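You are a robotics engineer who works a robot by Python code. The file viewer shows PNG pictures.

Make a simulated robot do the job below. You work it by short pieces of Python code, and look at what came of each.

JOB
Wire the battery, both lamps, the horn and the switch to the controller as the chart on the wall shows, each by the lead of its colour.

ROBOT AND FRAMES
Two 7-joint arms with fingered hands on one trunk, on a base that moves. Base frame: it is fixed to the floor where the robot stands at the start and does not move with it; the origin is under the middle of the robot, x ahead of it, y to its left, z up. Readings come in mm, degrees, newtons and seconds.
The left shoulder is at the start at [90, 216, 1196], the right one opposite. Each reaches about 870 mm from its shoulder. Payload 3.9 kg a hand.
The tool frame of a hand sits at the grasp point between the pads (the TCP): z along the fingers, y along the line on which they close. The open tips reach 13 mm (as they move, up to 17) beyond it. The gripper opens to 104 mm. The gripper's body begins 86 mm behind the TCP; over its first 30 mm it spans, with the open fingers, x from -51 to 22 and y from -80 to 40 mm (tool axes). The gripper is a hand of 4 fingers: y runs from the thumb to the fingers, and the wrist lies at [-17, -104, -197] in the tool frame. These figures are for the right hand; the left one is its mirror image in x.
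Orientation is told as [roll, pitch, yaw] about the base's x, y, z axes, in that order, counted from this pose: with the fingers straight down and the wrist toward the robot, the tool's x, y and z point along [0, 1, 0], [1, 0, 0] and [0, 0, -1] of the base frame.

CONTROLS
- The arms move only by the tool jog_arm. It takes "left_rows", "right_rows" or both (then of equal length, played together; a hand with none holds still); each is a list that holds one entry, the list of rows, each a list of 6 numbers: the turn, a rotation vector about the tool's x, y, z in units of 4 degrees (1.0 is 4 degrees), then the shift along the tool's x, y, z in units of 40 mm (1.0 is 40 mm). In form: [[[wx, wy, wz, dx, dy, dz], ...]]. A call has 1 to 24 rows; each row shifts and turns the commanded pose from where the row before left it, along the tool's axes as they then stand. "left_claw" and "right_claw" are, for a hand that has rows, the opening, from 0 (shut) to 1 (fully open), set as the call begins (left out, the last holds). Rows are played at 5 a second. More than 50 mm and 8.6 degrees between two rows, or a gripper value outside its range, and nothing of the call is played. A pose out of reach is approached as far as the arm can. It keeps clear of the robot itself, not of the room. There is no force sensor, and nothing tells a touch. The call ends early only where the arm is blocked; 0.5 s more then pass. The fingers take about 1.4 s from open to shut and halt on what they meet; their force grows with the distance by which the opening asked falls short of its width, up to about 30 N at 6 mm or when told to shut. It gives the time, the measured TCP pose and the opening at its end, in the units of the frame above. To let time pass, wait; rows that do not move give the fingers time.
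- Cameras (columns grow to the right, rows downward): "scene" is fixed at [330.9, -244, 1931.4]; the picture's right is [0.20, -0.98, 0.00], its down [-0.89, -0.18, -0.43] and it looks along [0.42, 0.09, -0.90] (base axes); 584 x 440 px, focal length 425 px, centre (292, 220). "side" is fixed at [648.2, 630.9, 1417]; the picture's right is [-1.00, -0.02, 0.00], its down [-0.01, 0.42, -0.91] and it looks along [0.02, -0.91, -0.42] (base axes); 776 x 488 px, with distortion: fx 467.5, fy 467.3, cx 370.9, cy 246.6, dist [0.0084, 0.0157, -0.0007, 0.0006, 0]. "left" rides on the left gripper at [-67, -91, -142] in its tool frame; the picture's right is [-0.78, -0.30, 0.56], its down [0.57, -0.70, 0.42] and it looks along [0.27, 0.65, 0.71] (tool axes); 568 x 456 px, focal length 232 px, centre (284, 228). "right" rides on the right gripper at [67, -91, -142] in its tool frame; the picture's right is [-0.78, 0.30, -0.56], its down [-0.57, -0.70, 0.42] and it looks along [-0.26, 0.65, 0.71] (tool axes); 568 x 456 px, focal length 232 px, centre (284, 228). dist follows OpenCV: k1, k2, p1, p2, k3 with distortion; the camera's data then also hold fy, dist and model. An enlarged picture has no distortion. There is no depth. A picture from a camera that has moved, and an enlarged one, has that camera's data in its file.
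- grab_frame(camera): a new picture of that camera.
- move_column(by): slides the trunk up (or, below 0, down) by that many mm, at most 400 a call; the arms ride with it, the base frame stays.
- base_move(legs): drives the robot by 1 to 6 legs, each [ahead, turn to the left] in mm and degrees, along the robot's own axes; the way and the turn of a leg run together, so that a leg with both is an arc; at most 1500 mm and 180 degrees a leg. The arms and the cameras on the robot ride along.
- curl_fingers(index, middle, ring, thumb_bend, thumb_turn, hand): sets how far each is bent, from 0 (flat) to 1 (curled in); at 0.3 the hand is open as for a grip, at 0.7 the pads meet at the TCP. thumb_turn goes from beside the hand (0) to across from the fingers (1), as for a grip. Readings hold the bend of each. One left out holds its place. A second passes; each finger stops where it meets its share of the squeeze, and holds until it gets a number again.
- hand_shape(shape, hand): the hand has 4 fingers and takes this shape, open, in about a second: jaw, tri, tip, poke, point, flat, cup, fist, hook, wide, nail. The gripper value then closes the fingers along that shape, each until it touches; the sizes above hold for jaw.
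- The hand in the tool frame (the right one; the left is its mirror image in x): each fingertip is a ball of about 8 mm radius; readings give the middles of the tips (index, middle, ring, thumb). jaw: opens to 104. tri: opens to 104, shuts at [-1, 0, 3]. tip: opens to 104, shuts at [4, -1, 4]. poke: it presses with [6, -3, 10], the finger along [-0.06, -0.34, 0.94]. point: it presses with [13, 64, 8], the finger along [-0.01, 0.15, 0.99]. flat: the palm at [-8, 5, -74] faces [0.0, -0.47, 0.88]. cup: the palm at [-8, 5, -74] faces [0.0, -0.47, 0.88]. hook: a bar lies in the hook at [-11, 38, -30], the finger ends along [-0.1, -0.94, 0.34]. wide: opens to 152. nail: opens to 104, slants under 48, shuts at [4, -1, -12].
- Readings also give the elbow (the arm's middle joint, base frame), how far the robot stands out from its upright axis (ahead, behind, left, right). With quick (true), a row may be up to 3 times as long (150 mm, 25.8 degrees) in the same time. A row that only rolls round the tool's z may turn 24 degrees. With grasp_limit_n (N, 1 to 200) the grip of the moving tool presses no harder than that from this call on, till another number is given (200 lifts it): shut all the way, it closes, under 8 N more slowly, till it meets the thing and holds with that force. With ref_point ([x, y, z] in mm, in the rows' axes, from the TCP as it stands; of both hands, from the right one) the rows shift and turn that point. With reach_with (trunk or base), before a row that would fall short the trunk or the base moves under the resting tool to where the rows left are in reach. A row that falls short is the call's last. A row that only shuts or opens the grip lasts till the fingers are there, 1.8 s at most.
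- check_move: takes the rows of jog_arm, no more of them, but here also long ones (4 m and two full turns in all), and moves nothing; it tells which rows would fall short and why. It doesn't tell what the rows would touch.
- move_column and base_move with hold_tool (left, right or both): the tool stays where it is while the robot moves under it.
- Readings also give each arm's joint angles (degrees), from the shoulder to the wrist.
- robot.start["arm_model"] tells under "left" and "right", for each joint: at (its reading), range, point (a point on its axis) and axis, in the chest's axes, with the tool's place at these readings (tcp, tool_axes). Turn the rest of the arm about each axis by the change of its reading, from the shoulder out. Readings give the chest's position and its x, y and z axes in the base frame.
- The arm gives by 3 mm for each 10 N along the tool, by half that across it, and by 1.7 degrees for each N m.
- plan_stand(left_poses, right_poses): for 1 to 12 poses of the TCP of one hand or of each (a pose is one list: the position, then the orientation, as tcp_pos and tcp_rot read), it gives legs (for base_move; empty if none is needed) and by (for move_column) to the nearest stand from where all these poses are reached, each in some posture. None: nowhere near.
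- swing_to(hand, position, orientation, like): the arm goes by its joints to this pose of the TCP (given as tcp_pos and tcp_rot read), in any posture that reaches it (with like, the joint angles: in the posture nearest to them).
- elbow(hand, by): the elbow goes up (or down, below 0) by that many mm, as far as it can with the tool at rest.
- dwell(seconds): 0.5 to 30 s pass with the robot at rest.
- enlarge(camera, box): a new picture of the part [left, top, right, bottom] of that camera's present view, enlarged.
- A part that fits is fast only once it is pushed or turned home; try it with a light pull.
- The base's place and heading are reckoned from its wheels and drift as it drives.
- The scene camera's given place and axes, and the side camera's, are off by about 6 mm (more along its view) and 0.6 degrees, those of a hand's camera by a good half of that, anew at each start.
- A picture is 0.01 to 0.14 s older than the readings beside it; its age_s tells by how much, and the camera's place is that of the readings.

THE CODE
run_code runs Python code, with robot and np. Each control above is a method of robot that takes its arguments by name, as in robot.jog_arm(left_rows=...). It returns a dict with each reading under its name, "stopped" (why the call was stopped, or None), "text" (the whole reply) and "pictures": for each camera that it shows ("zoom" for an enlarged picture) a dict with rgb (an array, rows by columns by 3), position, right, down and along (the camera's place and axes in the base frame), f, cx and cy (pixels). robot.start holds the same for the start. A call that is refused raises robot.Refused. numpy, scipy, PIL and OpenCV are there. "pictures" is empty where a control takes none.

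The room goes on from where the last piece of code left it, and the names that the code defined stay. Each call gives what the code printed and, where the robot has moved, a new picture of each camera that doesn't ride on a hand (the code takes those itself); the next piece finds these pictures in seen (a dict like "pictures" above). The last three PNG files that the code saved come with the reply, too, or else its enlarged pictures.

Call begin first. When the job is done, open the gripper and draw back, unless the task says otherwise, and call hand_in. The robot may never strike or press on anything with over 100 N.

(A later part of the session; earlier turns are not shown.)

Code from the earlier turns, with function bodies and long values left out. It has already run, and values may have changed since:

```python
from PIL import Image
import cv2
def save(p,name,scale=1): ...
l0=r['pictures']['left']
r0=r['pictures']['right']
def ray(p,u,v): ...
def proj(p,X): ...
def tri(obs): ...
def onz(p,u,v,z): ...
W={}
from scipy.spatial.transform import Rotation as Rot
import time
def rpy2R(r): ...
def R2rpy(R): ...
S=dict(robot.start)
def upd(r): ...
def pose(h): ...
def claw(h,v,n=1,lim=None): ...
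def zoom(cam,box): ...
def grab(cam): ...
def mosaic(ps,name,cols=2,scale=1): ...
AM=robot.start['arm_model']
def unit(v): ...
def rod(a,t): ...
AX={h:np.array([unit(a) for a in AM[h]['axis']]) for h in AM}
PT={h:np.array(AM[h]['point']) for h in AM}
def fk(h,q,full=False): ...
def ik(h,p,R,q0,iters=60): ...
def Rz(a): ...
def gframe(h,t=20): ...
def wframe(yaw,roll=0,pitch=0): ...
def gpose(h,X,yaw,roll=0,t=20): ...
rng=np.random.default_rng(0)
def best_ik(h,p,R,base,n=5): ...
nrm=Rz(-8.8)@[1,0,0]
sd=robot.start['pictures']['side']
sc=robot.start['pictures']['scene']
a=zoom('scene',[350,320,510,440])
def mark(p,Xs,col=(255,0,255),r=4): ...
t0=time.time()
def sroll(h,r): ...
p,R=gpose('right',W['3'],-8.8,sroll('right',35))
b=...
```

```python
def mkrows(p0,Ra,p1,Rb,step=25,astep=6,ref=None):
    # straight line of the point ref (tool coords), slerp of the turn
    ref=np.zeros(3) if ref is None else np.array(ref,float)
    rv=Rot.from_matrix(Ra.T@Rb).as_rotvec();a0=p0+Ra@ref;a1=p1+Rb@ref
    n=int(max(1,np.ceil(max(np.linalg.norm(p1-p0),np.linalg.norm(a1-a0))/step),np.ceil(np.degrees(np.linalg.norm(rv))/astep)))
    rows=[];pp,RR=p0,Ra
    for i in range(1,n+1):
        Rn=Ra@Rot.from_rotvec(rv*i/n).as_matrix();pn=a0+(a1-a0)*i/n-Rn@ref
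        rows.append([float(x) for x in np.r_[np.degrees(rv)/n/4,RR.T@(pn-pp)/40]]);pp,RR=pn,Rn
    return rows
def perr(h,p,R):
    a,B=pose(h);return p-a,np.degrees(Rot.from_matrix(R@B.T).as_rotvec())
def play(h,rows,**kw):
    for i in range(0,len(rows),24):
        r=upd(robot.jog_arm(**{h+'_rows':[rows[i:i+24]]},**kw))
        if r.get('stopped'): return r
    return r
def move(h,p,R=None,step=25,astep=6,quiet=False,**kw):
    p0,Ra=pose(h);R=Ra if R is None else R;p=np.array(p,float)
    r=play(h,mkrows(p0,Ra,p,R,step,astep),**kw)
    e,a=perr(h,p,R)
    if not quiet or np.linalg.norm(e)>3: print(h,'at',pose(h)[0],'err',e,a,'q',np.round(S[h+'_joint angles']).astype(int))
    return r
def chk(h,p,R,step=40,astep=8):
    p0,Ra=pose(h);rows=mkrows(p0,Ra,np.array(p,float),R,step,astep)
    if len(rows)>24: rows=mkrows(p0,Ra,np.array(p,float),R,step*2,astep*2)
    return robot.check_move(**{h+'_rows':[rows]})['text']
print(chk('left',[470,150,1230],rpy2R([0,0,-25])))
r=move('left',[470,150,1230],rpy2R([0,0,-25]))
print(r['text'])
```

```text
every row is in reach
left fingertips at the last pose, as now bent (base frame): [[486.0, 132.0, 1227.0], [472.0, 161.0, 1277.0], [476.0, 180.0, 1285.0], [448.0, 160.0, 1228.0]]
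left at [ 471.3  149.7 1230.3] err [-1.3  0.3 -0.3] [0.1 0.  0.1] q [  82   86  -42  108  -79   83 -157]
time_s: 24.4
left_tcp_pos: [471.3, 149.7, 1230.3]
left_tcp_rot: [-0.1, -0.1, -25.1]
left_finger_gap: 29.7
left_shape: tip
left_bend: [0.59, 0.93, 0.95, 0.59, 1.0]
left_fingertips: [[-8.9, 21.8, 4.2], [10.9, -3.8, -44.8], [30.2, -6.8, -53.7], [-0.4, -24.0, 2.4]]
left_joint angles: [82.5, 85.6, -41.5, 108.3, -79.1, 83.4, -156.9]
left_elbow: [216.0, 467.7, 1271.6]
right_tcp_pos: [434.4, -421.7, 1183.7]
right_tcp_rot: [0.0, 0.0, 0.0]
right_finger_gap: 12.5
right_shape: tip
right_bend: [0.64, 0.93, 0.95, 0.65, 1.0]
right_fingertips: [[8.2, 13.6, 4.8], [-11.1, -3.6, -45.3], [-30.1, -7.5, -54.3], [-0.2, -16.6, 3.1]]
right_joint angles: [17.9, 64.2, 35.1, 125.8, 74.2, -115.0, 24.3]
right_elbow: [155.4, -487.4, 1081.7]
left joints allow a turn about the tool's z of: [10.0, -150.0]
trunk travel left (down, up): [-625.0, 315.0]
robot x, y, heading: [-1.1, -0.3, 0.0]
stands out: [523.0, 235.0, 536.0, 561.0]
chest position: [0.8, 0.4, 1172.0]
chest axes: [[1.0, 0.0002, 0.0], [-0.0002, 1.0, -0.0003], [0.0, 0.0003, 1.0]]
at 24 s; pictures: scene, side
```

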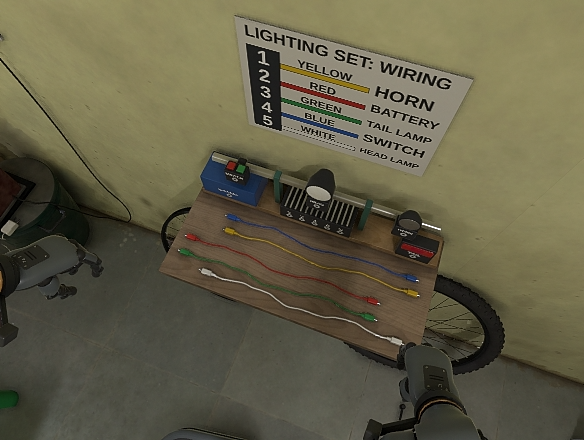

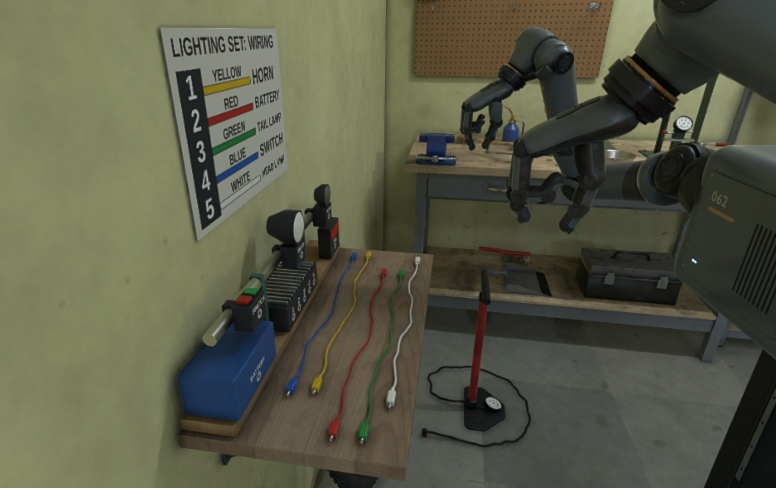

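```python
r=upd(robot.base_move(legs=[[0,-30],[255,0],[0,21]]))
print(r['text'])
```

```text
time_s: 29.2
left_tcp_pos: [701.7, -32.7, 1229.7]
left_tcp_rot: [-0.2, 0.0, -32.3]
left_finger_gap: 29.7
left_shape: tip
left_bend: [0.59, 0.93, 0.95, 0.59, 1.0]
left_fingertips: [[-8.9, 21.8, 4.2], [10.9, -3.8, -44.8], [30.2, -6.8, -53.7], [-0.4, -24.0, 2.4]]
left_joint angles: [82.6, 85.5, -41.6, 108.2, -79.2, 83.6, -156.7]
left_elbow: [494.2, 314.3, 1271.1]
right_tcp_pos: [591.3, -594.2, 1184.7]
right_tcp_rot: [0.0, 0.0, -7.5]
right_finger_gap: 12.5
right_shape: tip
right_bend: [0.64, 0.93, 0.95, 0.65, 1.0]
right_fingertips: [[8.2, 13.6, 4.8], [-11.1, -3.6, -45.3], [-30.1, -7.5, -54.3], [-0.2, -16.6, 3.1]]
right_joint angles: [17.9, 64.2, 35.2, 125.8, 74.2, -115.1, 24.4]
right_elbow: [304.1, -622.5, 1078.9]
trunk travel left (down, up): [-625.0, 315.0]
robot x, y, heading: [214.7, -123.2, -7.6]
stands out: [523.0, 236.0, 536.0, 561.0]
chest position: [216.1, -119.0, 1173.5]
chest axes: [[0.9915, -0.1302, -0.0003], [0.1302, 0.9915, -0.0005], [0.0004, 0.0005, 1.0]]
at 29 s; pictures: scene, side
```

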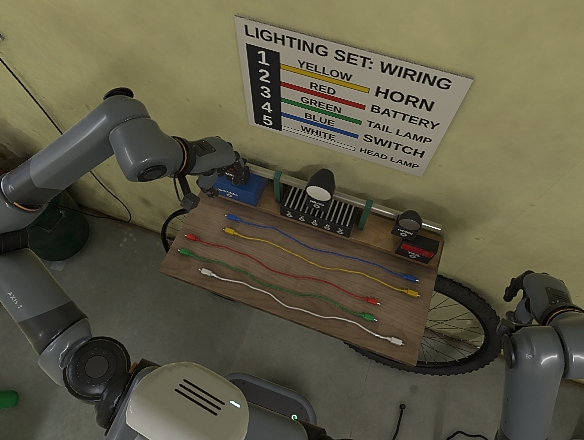

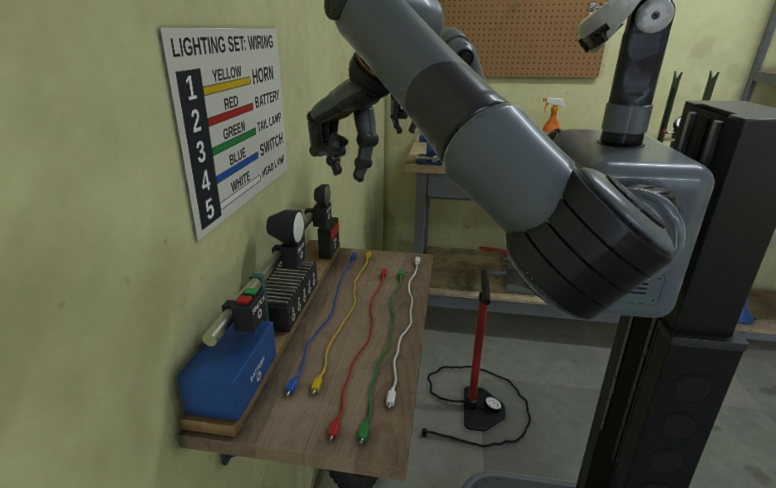

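```python
SOCK=['1','2','3','4','5','head','switch','batt','horn','tail']
SZ={'scene':(584,440,425.1),'side':(776,488,467.5),'left':(568,456,231.6),'right':(568,456,231.6)}
CAMT={}
for h,p0_,S0 in [('left',l0,robot.start),('right',r0,robot.start)]:
    pass
def zoom_at(cam,base,X,z=6):
    w,hh,f=SZ[cam];u,v=proj(base,X)
    if (np.array(X)-base['position'])@base['along']<20 or not(5<u<w-5 and 5<v<hh-5): return None
    bw,bh=w/z,hh/z;u=np.clip(u,bw/2,w-bw/2);v=np.clip(v,bh/2,hh-bh/2)
    return zoom(cam,[u-bw/2,v-bh/2,u+bw/2,v+bh/2])
def rectify(p,X,ax,ay,half=20,res=0.1):
    g=np.arange(-half,half+1e-6,res);A,B=np.meshgrid(g,g)
    Pn=np.array(X)+A[...,None]*ax+B[...,None]*ay-p['position'];z=Pn@p['along']
    U=p['cx']+p['f']*(Pn@p['right'])/z;V=p['cy']+p['f']*(Pn@p['down'])/z
    return cv2.remap(p['rgb'],(U-0.5).astype('f4'),(V-0.5).astype('f4'),cv2.INTER_LINEAR,borderMode=cv2.BORDER_CONSTANT)
tng=Rz(-8.8)@[0,-1,0];DN=np.array([0,0,-1.])
gg=np.arange(-85,86)*0.1;rr=np.hypot(*np.meshgrid(gg,gg))
TM=cv2.GaussianBlur(((rr>2.9)&(rr<7.0)).astype('f4'),(0,0),3)
def ring(p,X,half=24):
    im=rectify(p,X,tng,DN,half);g=im.astype('f4').min(2)
    c=cv2.matchTemplate(g,TM,cv2.TM_CCOEFF_NORMED);_,s,_,(i,j)=cv2.minMaxLoc(c)
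    a,b=(i+85)*0.1-half,(j+85)*0.1-half;Y=X+a*tng+b*DN
    return proj(p,Y),s,rectify(p,Y,tng,DN,10),(a,b)
tiles=[];OBS=[];VIEWS=[]
def capture(cam,names=SOCK,thr=0.7):
    base=grab(cam);vi=len(VIEWS);VIEWS.append(dict(cam=cam,p={k_:v for k_,v in base.items()},pose=pose(cam) if cam in('left','right') else None,q=S.get(cam+'_joint angles'),epoch=EPOCH))
    row=[];ok=[]
    for n in names:
        z=zoom_at(cam,base,W[n])
        if z is None: row.append(np.zeros((201,201,3),'u1'));continue
        uv,s,t,ab=ring(z,W[n]);t=t.copy();cv2.putText(t,f"{n} {s:.2f}",(2,14),0,0.5,(0,255,0) if s>thr else (255,0,0),1);cv2.circle(t,(100,100),70,(255,0,255),1);row.append(t)
        if s>thr: OBS.append((vi,n,(uv-[z['cx'],z['cy']])/z['f']));ok.append(n)
    tiles.append(np.hstack(row));return ok
EPOCH=0
for cam in ['scene','side','left','right']: print(cam,capture(cam))
Image.fromarray(np.vstack(tiles)).save('t.png')
```

```text
scene ['1', '2', '3', '4', '5', 'head', 'batt', 'horn', 'tail']
side ['1', '2', '3', '4', '5', 'head', 'switch', 'batt', 'horn', 'tail']
left ['head', 'batt']
right ['3', '4', '5', 'horn', 'tail']
at 29 s; pictures: none, as the robot has not moved
```

View /workdir/runs/start0/t.png

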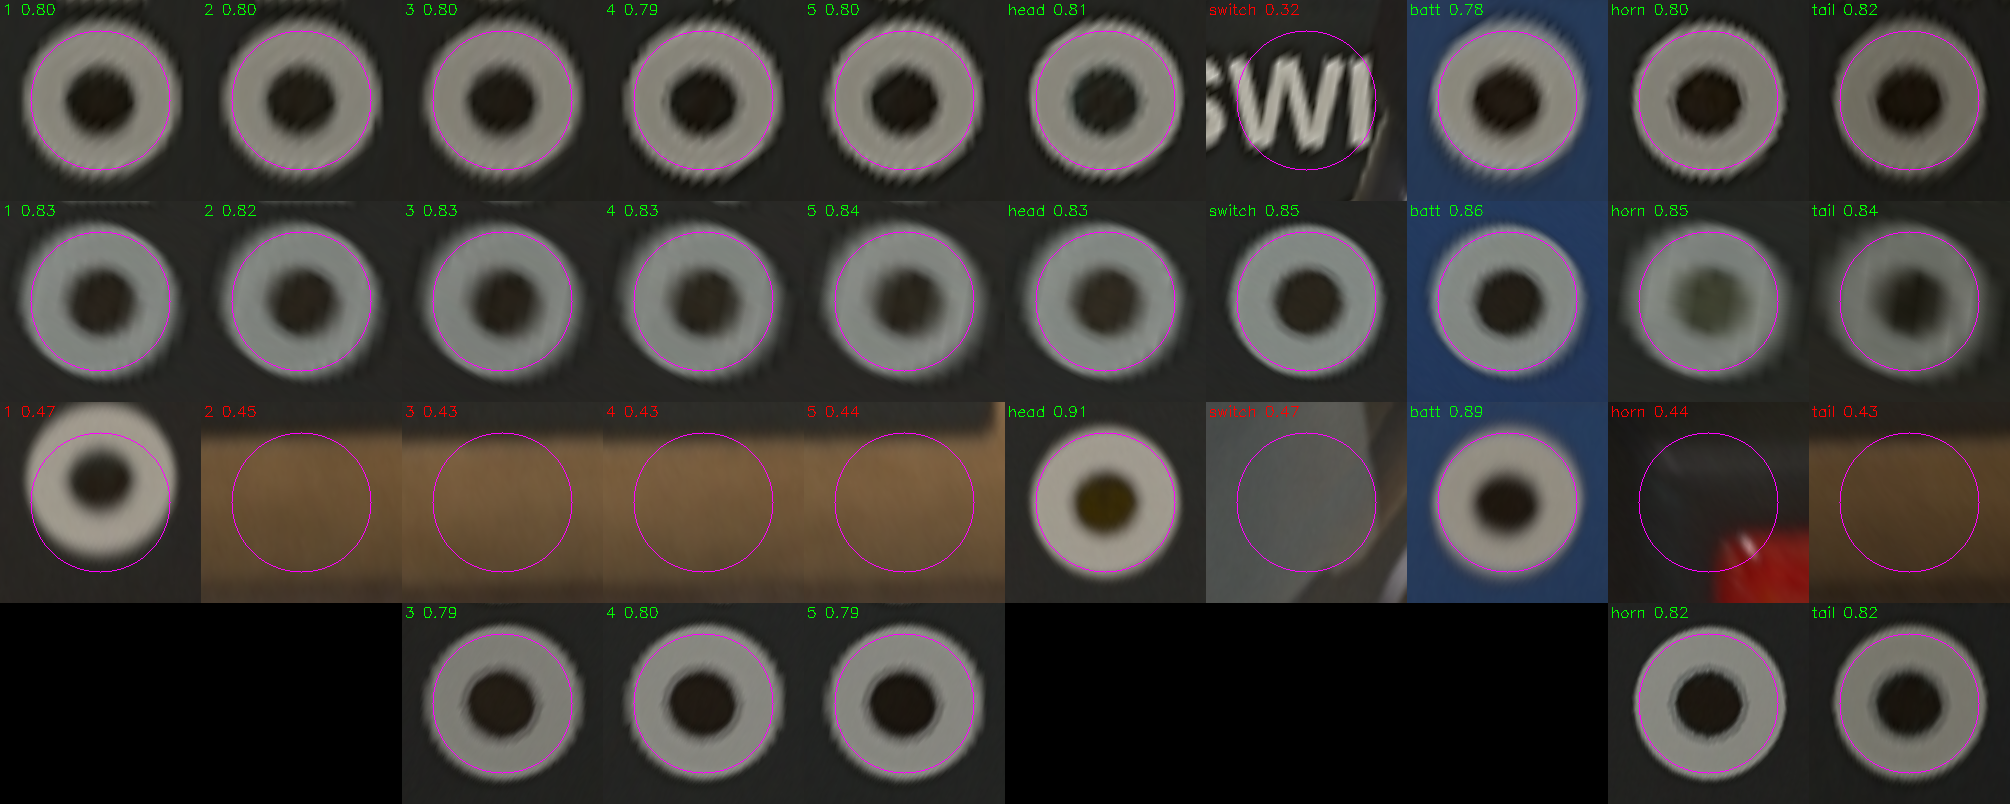

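```python
gg=np.arange(-92,93)*0.1;rr=np.hypot(*np.meshgrid(gg,gg))
TM=cv2.GaussianBlur(((rr>3.2)&(rr<7.65)).astype('f4'),(0,0),3)
def ring(p,X,half=40,lat=17):
    im=rectify(p,X,tng,DN,half);g=im.astype('f4').min(2)
    c=cv2.matchTemplate(g,TM,cv2.TM_CCOEFF_NORMED)
    aa=(np.arange(c.shape[1])+92)*0.1-half;c[:,np.abs(aa)>lat]=-1
    _,s,_,(i,j)=cv2.minMaxLoc(c)
    a,b=(i+92)*0.1-half,(j+92)*0.1-half;Y=X+a*tng+b*DN
    return proj(p,Y),s,rectify(p,Y,tng,DN,10),(a,b)
OBS.clear();VIEWS.clear();tiles.clear()
for cam in ['scene','side','left','right']: print(cam,capture(cam,thr=0.8))
def curbase(): return (S['chest position'][0],S['chest position'][1],np.degrees(np.arctan2(S['chest axes'][0][1],S['chest axes'][0][0])),S['chest position'][2])
for h,p,r_ in [('right',[650,-480,1050],[0,0,20]),('right',[650,-330,1020],[0,-15,10]),('right',[660,-250,1020],[10,-25,30]),('left',[680,0,1080],[0,0,-10]),('left',[660,-60,1020],[0,-20,-10])]:
    print(h,p,chk(h,p,rpy2R(r_)))
```

```text
scene ['1', '2', '3', '4', '5', 'head', 'batt', 'horn', 'tail']
side ['1', '2', '3', '4', '5', 'head', 'switch', 'batt', 'horn', 'tail']
left ['1', '2', '3', '4', '5', 'head', 'batt']
right ['3', '4', '5', 'horn', 'tail']
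right [650, -480, 1050] every row is in reach
right fingertips at the last pose, as now bent (base frame): [[661.0, -469.0, 1046.0], [650.0, -493.0, 1097.0], [654.0, -512.0, 1104.0], [634.0, -487.0, 1048.0]]
right [650, -330, 1020] right hand would fall short: row 4, 5, 6, 7, 8 (row 4: joint 1, 4 at its end (1 is at the shoulder); short by 6.0 mm and 0.0 degrees; another posture of the arm reaches the last pose; with reach_with the robot looks for a place from which the rows are in reach)
right fingertips at the last pose, as now bent (base frame): [[663.0, -321.0, 1019.0], [637.0, -345.0, 1064.0], [635.0, -364.0, 1071.0], [635.0, -334.0, 1013.0]]
right [660, -250, 1020] right hand would fall short: row 5, 6, 7, 8 (row 5: joint 1, 4 at its end (1 is at the shoulder); short by 11.0 mm and 1.0 degrees; another posture of the arm reaches the last pose; with reach_with the robot looks for a place from which the rows are in reach)
right fingertips at the last pose, as now bent (base frame): [[668.0, -236.0, 1023.0], [650.0, -278.0, 1058.0], [656.0, -298.0, 1061.0], [647.0, -258.0, 1010.0]]
left [680, 0, 1080] every row is in reach
left fingertips at the last pose, as now bent (base frame): [[700.0, -13.0, 1076.0], [679.0, 11.0, 1125.0], [678.0, 31.0, 1134.0], [656.0, 4.0, 1077.0]]
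left [660, -60, 1020] left hand would fall short: row 5, 6 (row 5: joint 4 at its end (1 is at the shoulder); short by 10.0 mm and 1.0 degrees; another posture of the arm reaches the last pose; with reach_with the robot looks for a place from which the rows are in reach)
left fingertips at the last pose, as now bent (base frame): [[680.0, -73.0, 1024.0], [644.0, -46.0, 1061.0], [640.0, -26.0, 1068.0], [639.0, -56.0, 1009.0]]
at 29 s; pictures: scene, side, 119_zoom.png, 120_zoom.png, 121_zoom.png
```

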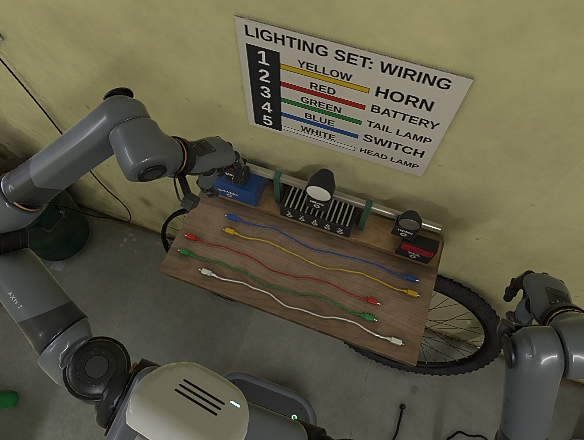

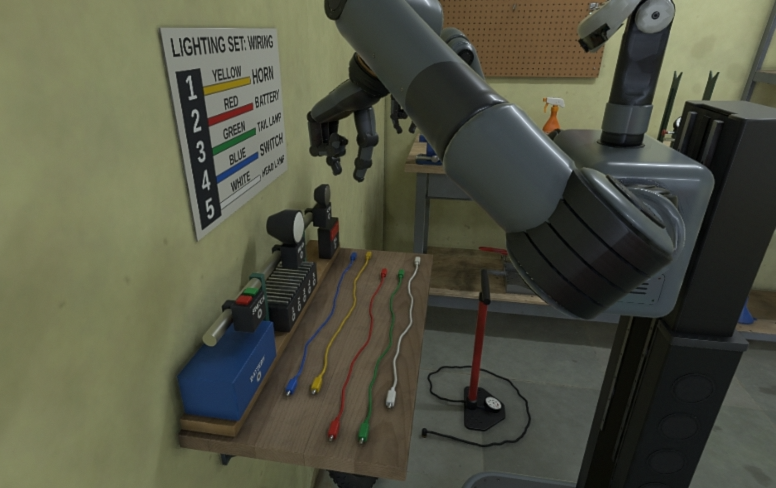

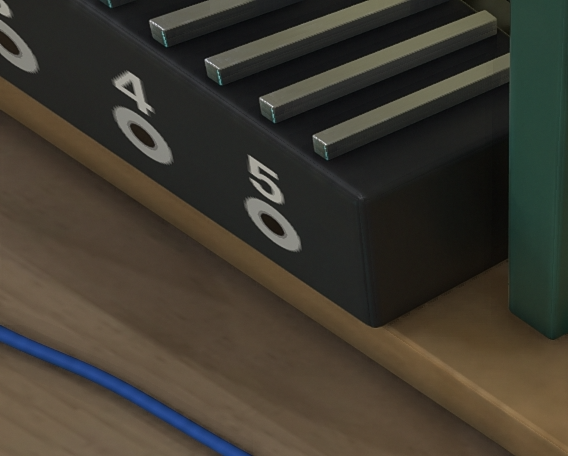

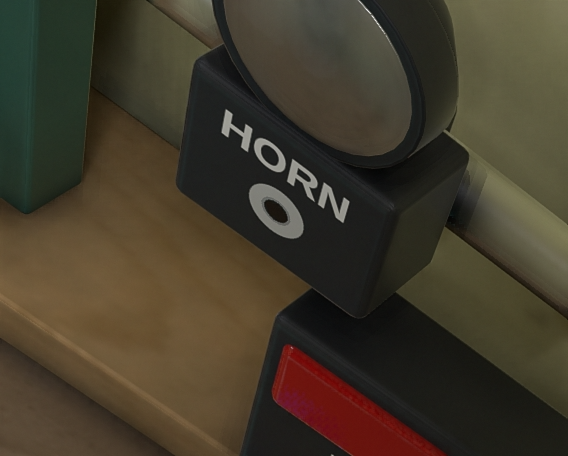

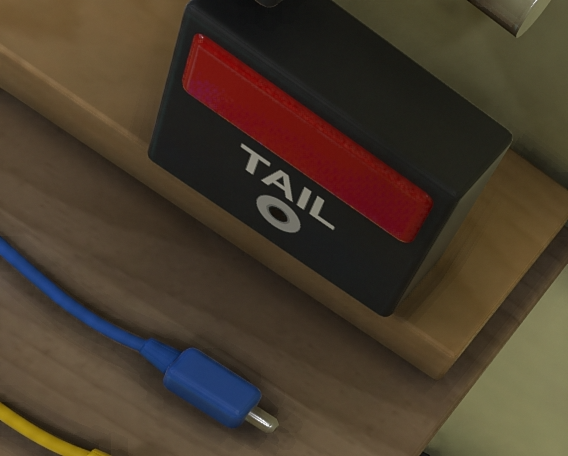

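```python
upd(robot.move_column(by=80))
def safe_move(h,p,R,**kw):
    t=chk(h,p,R)
    if not t.startswith('every row is in reach'): print('SKIP',p,t.split('\n')[0]);return False
    r=move(h,p,R,**kw);return not r.get('stopped')
safe_move('left',[620,200,1200],rpy2R([0,0,-20]))
tiles.clear()
for p,r_ in [([650,-520,1080],[0,0,10]),([640,-430,1020],[0,-10,25]),([680,-330,1000],[0,0,35]),([690,-250,1010],[10,-15,45]),([680,-180,1060],[15,0,40])]:
    if safe_move('right',p,rpy2R(r_)): print(capture('right',thr=0.8),S['right_elbow'],S['chest position'])
mosaic([v['p'] for v in VIEWS[-4:]],'m.png')
```

```text
SKIP [620, 200, 1200] left hand would fall short: row 6, 7 (row 6: joint 7 at its end (1 is at the shoulder); short by 10.0 mm and 0.0 degrees; another posture of the arm reaches the last pose; with reach_with the robot looks for a place from which the rows are in reach)
right at [ 649.7 -518.3 1079.7] err [ 0.3 -1.7  0.3] [ 0.3 -0.1  0.2] q [ -2  59  14 133  63 -83  14]
['1', '2', '3', '4', '5', 'head', 'horn', 'tail'] [244.5, -602.9, 1110.8] [215.8, -119.8, 1254.3]
right at [ 639.9 -428.4 1021.4] err [ 0.1 -1.6 -1.4] [-0.2  0.1 -0.3] q [-12  50   6 141  57 -67   1]
['1', '2', '3', '4', '5', 'head', 'switch', 'batt'] [201.7, -566.9, 1067.9] [216.1, -119.8, 1254.3]
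right at [ 682.3 -331.3 1002.5] err [-2.3  1.3 -2.5] [-0.  -0.1  0.4] q [ 14  50 -21 133  52 -77  10]
['1', '2', '3', '4', 'head', 'switch', 'batt', 'horn', 'tail'] [324.6, -567.9, 1074.4] [215.3, -120.0, 1254.3]
right at [ 687.5 -250.5 1009.5] err [2.5 0.5 0.5] [-0.3  0.1 -0.3] q [ 13  42 -20 130  63 -64  -2]
['switch', 'batt'] [323.4, -541.2, 1047.3] [215.9, -119.6, 1254.3]
right at [ 678.1 -179.5 1059.1] err [ 1.9 -0.5  0.9] [0.2 0.2 0.4] q [ 33  36 -31 128  59 -84  26]
['5', 'switch', 'batt'] [420.5, -512.5, 1068.8] [216.4, -119.5, 1254.7]
at 39 s; pictures: scene, side, m.png
```

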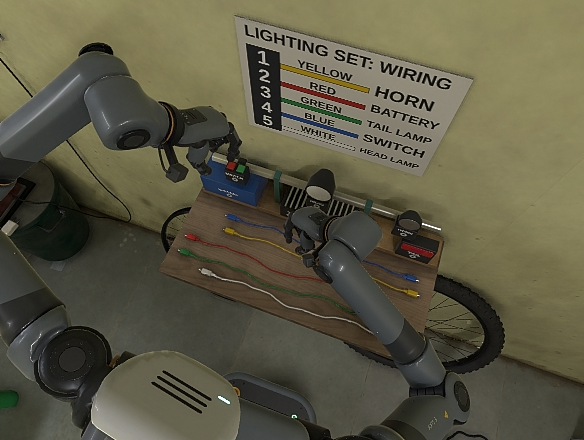

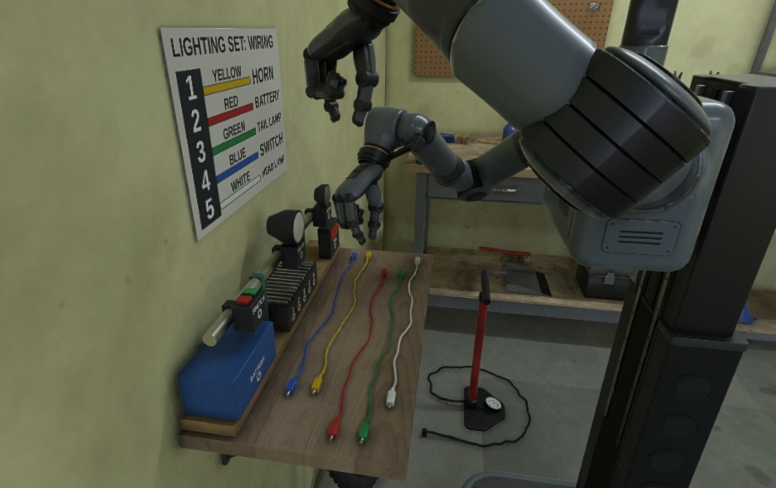

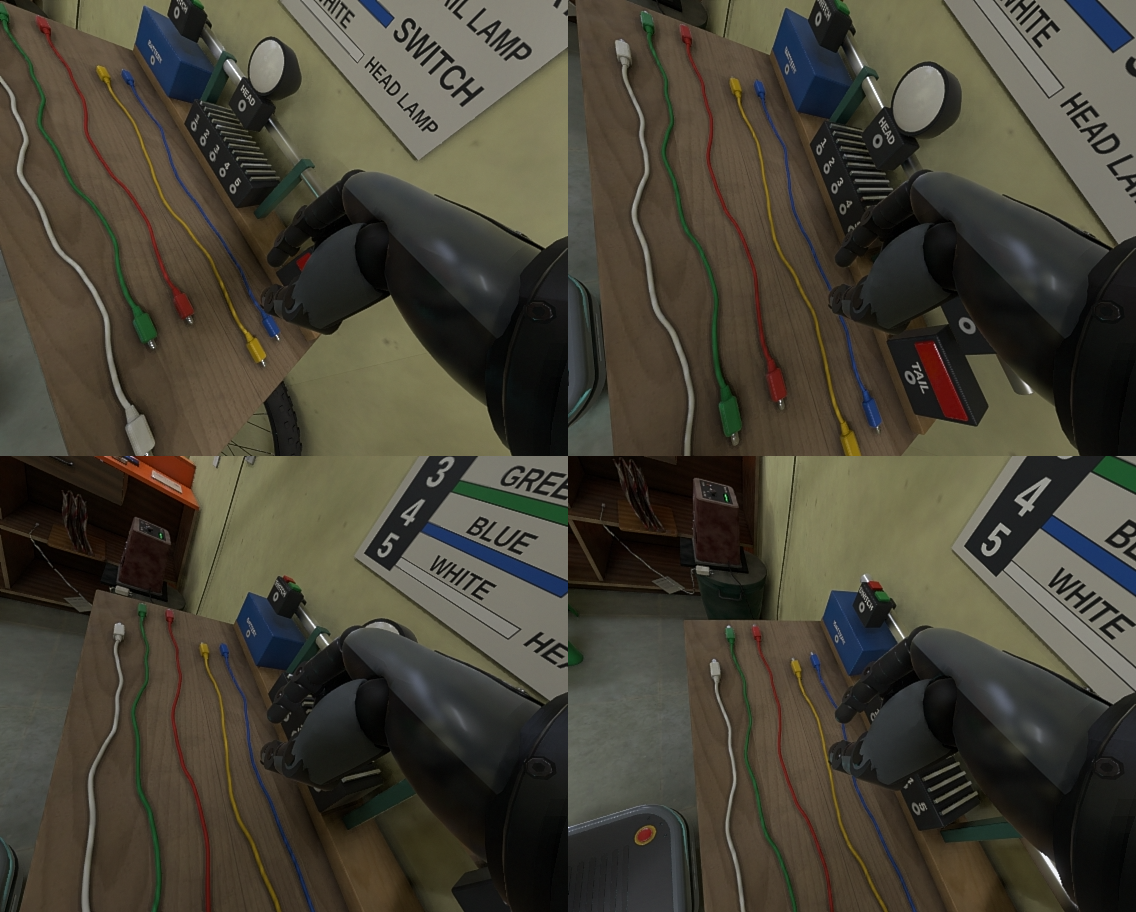

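```python
def all_ik(h,p,R,base=None,n=14):
    base=curbase() if base is None else base
    B=Rz(base[2]);pc=B.T@(p-np.array([base[0],base[1],base[3]]));Rc=B.T@R
    best={}
    for i in range(n):
        sg=1 if i%2 else -1
        q0=np.array([40,50,-10,90,0,70*sg,0])+rng.uniform(-1,1,7)*[40,25,40,20,130,20,130]
        q,e,m=ik(h,pc,Rc,q0,40)
        if e<3:
            k_=int(np.sign(q[5]))
            if k_ not in best or m>best[k_][1]: best[k_]=(q,m)
    return best
def show(h,name,p,R,base=None):
    b=all_ik(h,p,R,base)
    print(h[0],f'{name:12s}',' | '.join(f"{np.round(b[k_][0]).astype(int)} m{int(b[k_][1])}" if k_ in b else '-' for k_ in(-1,1)))
for h in ['right','left']:
    for n in (['blueL','yelL','redL','grnL','whtL'] if h=='right' else ['blueR','yelR','redR','grnR','whtR']):
        show(h,n,*gpose(h,W[n],81 if h=='right' else -99))
    for n in ['batt','switch','1','3','5','head','horn','tail']:
        for roll in [0,35]:
            show(h,f'{n} r{roll}',*gpose(h,W[n]-14*nrm,-8.8,sroll(h,roll)))
```

```text
r blueL        [ 50  -1 -70  70  10 -72 106] m22 | [  86    4  -96   59 -126   54  -66] m27
r yelL         [ 45   3 -72  81   6 -77 108] m25 | [  86    8  -96   71 -130   60  -58] m31
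r redL         [ 58 -10 -84  69  17 -78 123] m13 | [  93  -11  -99   56 -121   60  -55] m12
r grnL         [ 53 -10 -85  76  12 -84 124] m13 | [  95  -11  -99   64 -123   64  -47] m12
r whtL         [ 23  -4 -74  93 -15 -89 104] m19 | [  91    3  -99   88 -132   72  -38] m25
r batt r0      - | -
r batt r35     - | -
r switch r0    - | -
r switch r35   [  96    5  -84   65   89  -80 -166] m6 | [ 98   2 -88  40 -83  79  -8] m24
r 1 r0         [  91   -1 -104   58   87  -96 -170] m1 | [  89   -5  -99   31 -100   96  -13] m18
r 1 r35        [  85   28  -96   91   80  -68 -162] m9 | [ 81  26 -88  68 -97  71  -5] m44
r 3 r0         [  93   14 -108   77   87  -92 -165] m6 | [  98    9 -117   53  -83   86   -7] m28
r 3 r35        [  26  -14  -18   85   -9 -107  142] m7 | [ 78  39 -88  78 -98  69  -8] m45
r 5 r0         [  93   26 -111   90   84  -88 -164] m7 | [  92   24 -108   67  -97   88   -5] m26
r 5 r35        [  22  -15   -8   91  -15 -108  129] m7 | [ 74  50 -85  85 -99  68 -13] m46
r head r0      [ 104   21 -104   86   96  -96 -167] m5 | [ 105   18 -109   62  -84   95   -8] m20
r head r35     [  87   47  -86  106   85  -77 -167] m5 | [ 91  45 -91  84 -87  74  -8] m41
r horn r0      [  29  -16    0   91  -55 -111  104] m3 | [  95   57 -102   91 -103   93  -14] m22
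r horn r35     [  35   58  -32  115   63 -100  163] m8 | [ 76  77 -83  95 -89  72 -30] m43
r tail r0      [  19   -9   -1   87  -46 -100  112] m14 | [  80   57  -99   87 -115   85  -14] m29
r tail r35     [ 20  48 -25 106  47 -95 149] m20 | [ 65  76 -84  88 -92  60 -37] m54
l blueR        [ 64 -14 -82  49  24 -63 113] m8 | -
l yelR         [ 60 -15 -80  55  18 -69 115] m8 | [  82  -13  -86   43 -134   59  -72] m9
l redR         [ 26  -6 -66  85 -12 -81  96] m17 | [  90    5  -99   79 -131   62  -49] m28
l grnR         [ 35   2 -79  93  -3 -86 111] m24 | [  91    4  -99   85 -132   67  -43] m26
l whtR         [ 42 -11 -84  80   2 -87 119] m11 | [  95  -12  -99   70 -126   67  -43] m11
l batt r0      [  21  -10   -6   85  -46 -103  114] m12 | [  85   51 -102   84 -112   86  -14] m29
l batt r35     [  22   33  -21  103   35 -103  143] m11 | [  54   68  -65   87 -102   71  -35] m43
l switch r0    [  31  -17   -2   89  -54 -112  105] m3 | [ 101   52 -107   89  -99   90  -15] m25
l switch r35   [  39   56  -35  113   64 -101  163] m9 | [ 77  73 -81  93 -89  74 -31] m41
l 1 r0         [  93   22 -110   87   84  -88 -166] m6 | [  92   20 -107   64  -98   89   -7] m25
l 1 r35        [  24  -12  -14   89   -9 -108  134] m7 | [ 82  46 -96  82 -92  63 -13] m50
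l 3 r0         [  41  -21  -28   53  -28 -113  148] m1 | [  93    7 -107   49  -93   91   -9] m23
l 3 r35        [  28  -13  -22   83   -5 -107  144] m8 | [ 78  34 -86  75 -99  70  -9] m44
l 5 r0         - | [  87  -11  -91   24 -110   98  -18] m12
l 5 r35        [  37  -10  -34   76    9 -104  160] m10 | [ 83  22 -89  64 -95  70  -7] m44
l head r0      [ 104   17 -103   82   95  -97 -169] m3 | [ 105   14 -106   59  -86   96  -10] m18
l head r35     [  92   43  -90  103   88  -74 -168] m4 | [ 90  41 -88  81 -88  75  -9] m39
l horn r0      - | -
l horn r35     [  96   -1  -83   59   88  -80 -169] m3 | [ 96  -4 -84  33 -87  80 -12] m18
l tail r0      - | -
l tail r35     - | -
at 39 s; pictures: none, as the robot has not moved
```

```python
LIKE=[85,50,-92,85,-100,72,-25]
safe_move('right',[660,-330,1150],rpy2R([0,0,15])); print(capture('right',thr=0.8))
safe_move('right',[580,-560,1200],rpy2R([0,0,0]))
pR,RR=gpose('right',[620,-560,1130],-8.8,20)
print(pR,R2rpy(RR)); show('right','park',pR,RR)
```

```text
right at [ 663.1 -327.3 1153.8] err [-3.1 -2.7 -3.8] [-0.3 -0.3 -0.3] q [  32   51  -13  142   58 -102   40]
['1', '2', '3', '4', '5', 'head', 'switch', 'batt', 'tail']
right at [ 578.8 -564.5 1197. ] err [1.2 4.5 3. ] [-0.1  0.   0.2] q [ -6  66  42 136  80 -98  22]
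[ 615.1 -559.3 1131.9] [  14.3   23.4 -114.5]
r park         [-26 104  36 132  90 -94 155] m12 | [ 37 115 -33 114 -84  86 -45] m29
at 44 s; pictures: scene, side, 200_zoom.png, 201_zoom.png, 202_zoom.png
```

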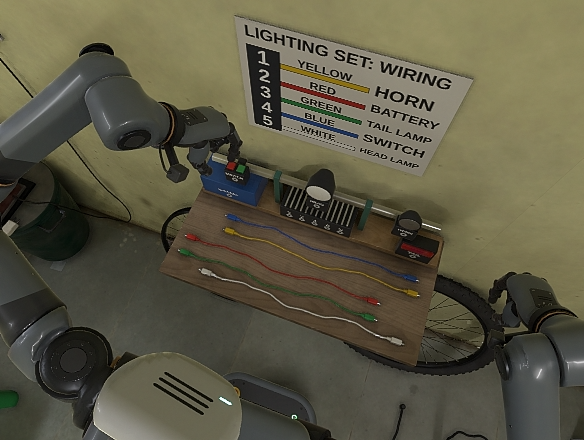

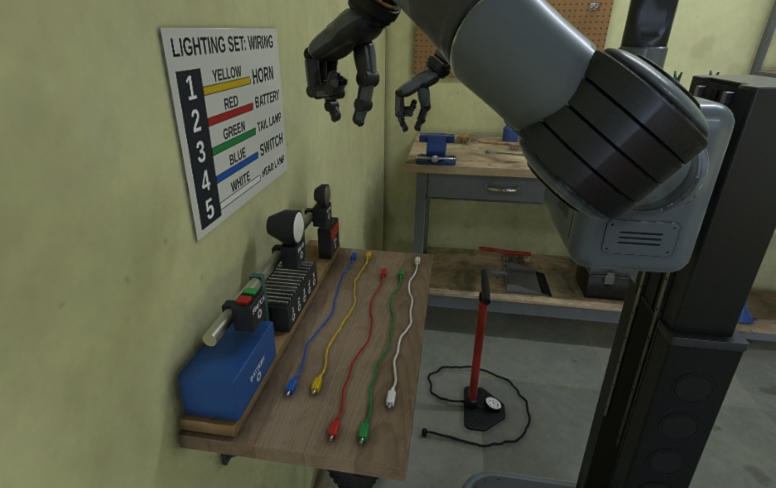

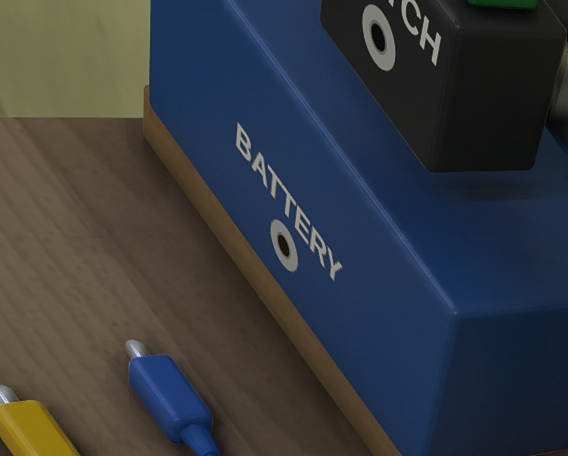

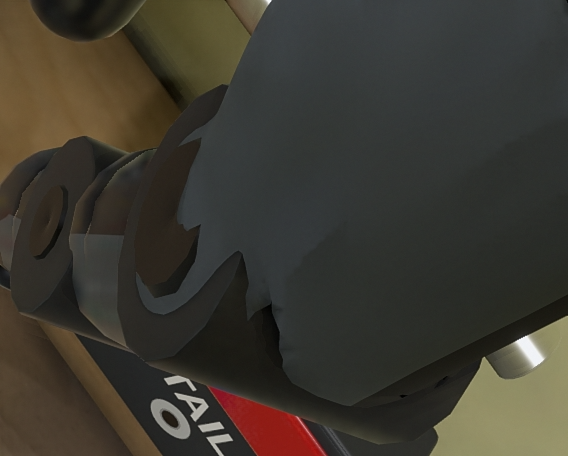

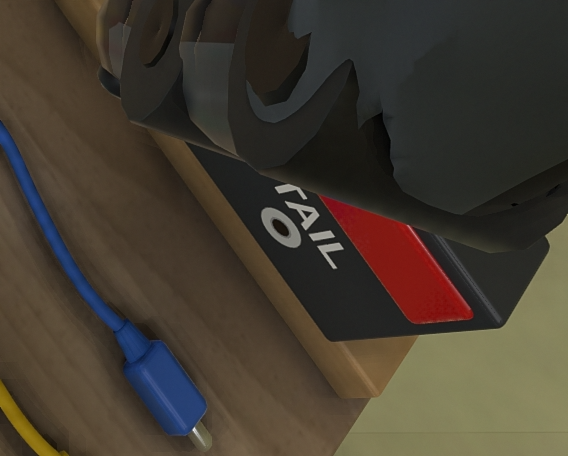

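```python
def world_pts(h,q):
    b=curbase();B=Rz(b[2]);o=np.array([b[0],b[1],b[3]])
    p,R,pts,_=fk(h,q,True);s=1 if h=='right' else -1
    return {'tcp':B@p+o,'cam':B@(p+R@[70*s,-99,-150])+o,'wrist':B@pts[5]+o,'elbow':B@pts[3]+o}
def depth(X): return (np.array(X)-W['3'])@nrm
qa=np.array(S['right_joint angles']);qb=np.array([37,115,-33,114,-84,86,-45.])
for s in np.linspace(0,1,9):
    w=world_pts('right',qa+(qb-qa)*s);print(round(s,2),{k_:(v.round(0).tolist(),int(depth(v))) for k_,v in w.items()})
```

```text
0.0 {'tcp': ([580.0, -563.0, 1197.0], -173), 'cam': ([481.0, -493.0, 1347.0], -281), 'wrist': ([475.0, -580.0, 1394.0], -274), 'elbow': ([223.0, -619.0, 1150.0], -517)}
0.12 {'tcp': ([672.0, -587.0, 1274.0], -78), 'cam': ([521.0, -489.0, 1344.0], -242), 'wrist': ([498.0, -558.0, 1410.0], -255), 'elbow': ([243.0, -629.0, 1177.0], -495)}
0.25 {'tcp': ([729.0, -576.0, 1375.0], -23), 'cam': ([559.0, -492.0, 1343.0], -205), 'wrist': ([516.0, -532.0, 1422.0], -241), 'elbow': ([259.0, -636.0, 1206.0], -479)}
0.38 {'tcp': ([750.0, -513.0, 1460.0], -12), 'cam': ([592.0, -499.0, 1350.0], -170), 'wrist': ([530.0, -503.0, 1426.0], -231), 'elbow': ([270.0, -639.0, 1237.0], -468)}
0.5 {'tcp': ([747.0, -415.0, 1483.0], -30), 'cam': ([620.0, -502.0, 1366.0], -142), 'wrist': ([542.0, -478.0, 1421.0], -223), 'elbow': ([275.0, -639.0, 1268.0], -463)}
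0.62 {'tcp': ([733.0, -333.0, 1421.0], -56), 'cam': ([641.0, -497.0, 1379.0], -123), 'wrist': ([552.0, -463.0, 1406.0], -215), 'elbow': ([274.0, -636.0, 1297.0], -464)}
0.75 {'tcp': ([715.0, -323.0, 1300.0], -76), 'cam': ([655.0, -491.0, 1375.0], -110), 'wrist': ([561.0, -461.0, 1385.0], -207), 'elbow': ([268.0, -631.0, 1326.0], -471)}
0.88 {'tcp': ([680.0, -410.0, 1182.0], -97), 'cam': ([662.0, -503.0, 1350.0], -101), 'wrist': ([567.0, -478.0, 1361.0], -198), 'elbow': ([256.0, -623.0, 1351.0], -483)}
1.0 {'tcp': ([611.0, -559.0, 1127.0], -142), 'cam': ([654.0, -550.0, 1315.0], -102), 'wrist': ([566.0, -514.0, 1341.0], -194), 'elbow': ([240.0, -613.0, 1374.0], -501)}
at 44 s; pictures: none, as the robot has not moved
```

```python
try:
    r=upd(robot.swing_to(hand='right',position=[float(x) for x in pR],orientation=[float(x) for x in R2rpy(RR)],like=[float(x) for x in qb]))
    print(r['text'])
except robot.Refused as e: print('refused',e)
```

```text
time_s: 49.6
left_tcp_pos: [702.4, -33.1, 1309.8]
left_tcp_rot: [-0.1, 0.0, -32.3]
left_finger_gap: 29.7
left_shape: tip
left_bend: [0.59, 0.93, 0.95, 0.59, 1.0]
left_fingertips: [[-8.9, 21.8, 4.2], [10.9, -3.8, -44.8], [30.2, -6.8, -53.7], [-0.4, -24.0, 2.4]]
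left_joint angles: [82.3, 85.4, -41.3, 108.3, -79.3, 83.6, -156.7]
left_elbow: [492.1, 315.4, 1351.3]
right_tcp_pos: [614.7, -560.1, 1132.9]
right_tcp_rot: [14.5, 23.5, -114.2]
right_finger_gap: 12.5
right_shape: tip
right_bend: [0.64, 0.93, 0.95, 0.65, 1.0]
right_fingertips: [[8.2, 13.6, 4.8], [-11.1, -3.6, -45.3], [-30.1, -7.5, -54.3], [-0.2, -16.6, 3.1]]
right_joint angles: [41.1, 114.9, -36.2, 114.6, -84.8, 85.7, -44.8]
right_elbow: [238.9, -616.9, 1376.1]
trunk travel left (down, up): [-705.0, 235.0]
robot x, y, heading: [214.7, -123.2, -7.6]
stands out: [523.0, 236.0, 535.0, 563.0]
chest position: [215.7, -118.7, 1253.1]
chest axes: [[0.9916, -0.1297, 0.0], [0.1297, 0.9916, 0.0002], [0.0, -0.0002, 1.0]]
at 50 s; pictures: scene, side
```

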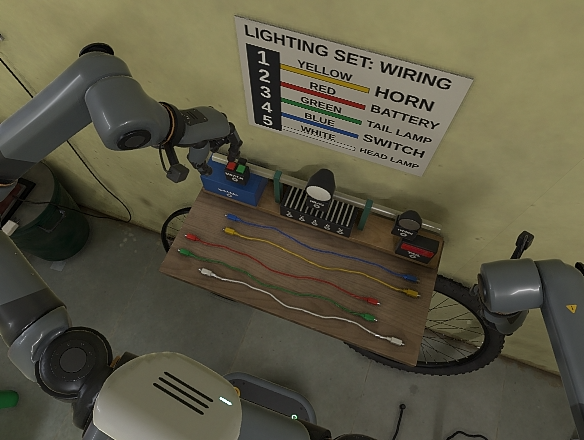

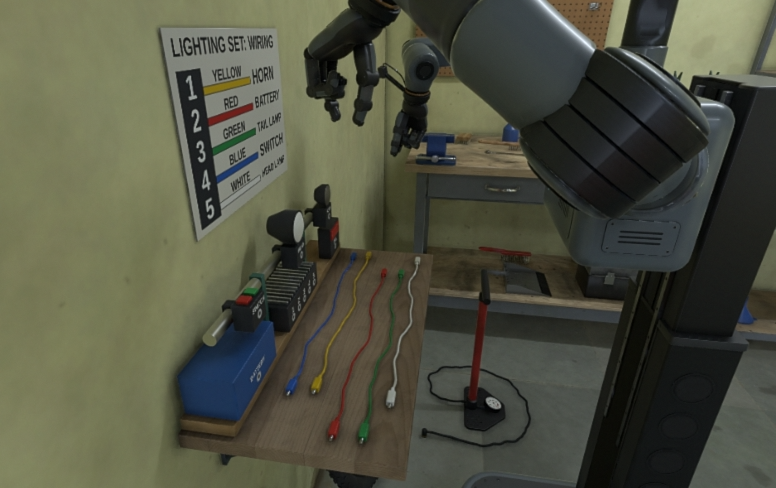

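```python
n0=len(VIEWS)
for p,r_ in [([700,-20,1150],[0,0,-15]),([730,-60,1030],[0,0,-20]),([700,-130,1010],[0,-10,0]),([690,-230,1020],[-10,0,10]),([680,-150,1020],[-15,10,50]),([700,-20,1020],[-15,20,90]),([700,60,1050],[0,0,20])]:
    if safe_move('left',p,rpy2R(r_)): print(capture('left',thr=0.8),S['left_elbow'],S['chest position'])
mosaic([v['p'] for v in VIEWS[n0:]],'m.png',3)
```

```text
left at [ 699.2  -18.5 1150.3] err [ 0.8 -1.5 -0.3] [ 0.1 -0.3  0.1] q [  68   92  -47  127  -99   71 -130]
['1', '2', '3', '4', '5', 'head', 'switch', 'batt'] [463.4, 338.0, 1325.5] [216.0, -118.6, 1253.1]
left at [ 731.5  -60.8 1026.3] err [-1.5  0.8  3.7] [-0.3  0.2 -0. ] q [  62   76  -59  121 -119   63 -127]
['1', '2', '3', '4', '5', 'head'] [518.1, 308.7, 1268.1] [216.1, -118.7, 1252.2]
left at [ 697.5 -130.8 1015. ] err [ 2.5  0.8 -5. ] [ 0.2  0.3 -0.2] q [  66   55  -64  127 -145   93  -90]
['1', '2', '3', '4', '5', 'head'] [581.4, 226.2, 1223.0] [215.7, -118.6, 1252.2]
left at [ 690.1 -226.9 1019.1] err [-0.1 -3.1  0.9] [ 0.3 -0.4  0.3] q [  67   37  -60  112 -140   96  -81]
['3', '4', '5', 'head', 'horn'] [608.6, 146.3, 1196.0] [214.4, -119.1, 1252.1]
left at [ 681.3 -152.  1021.9] err [-1.3  2.  -1.9] [-0.1  0.3 -0.2] q [  78   47  -71  114 -120  102  -36]
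['1', '2', '3', '4', '5', 'head', 'switch', 'batt'] [610.1, 178.0, 1255.7] [215.4, -119.4, 1251.7]
left at [ 698.4  -22.1 1018. ] err [1.6 2.1 2. ] [-0.  -0.3  0.1] q [  66   67  -63  118 -109  102  -13]
['1', '2', '3', 'switch', 'batt'] [551.8, 277.1, 1250.8] [215.4, -119.5, 1251.7]
left at [ 700.1   62.2 1050.3] err [-0.1 -2.2 -0.3] [-0.3  0.1  0.1] q [  68   95  -65  133 -118   79  -92]
['1', 'switch', 'batt'] [455.2, 343.5, 1324.4] [215.2, -118.7, 1252.0]
at 63 s; pictures: scene, side, m.png
```

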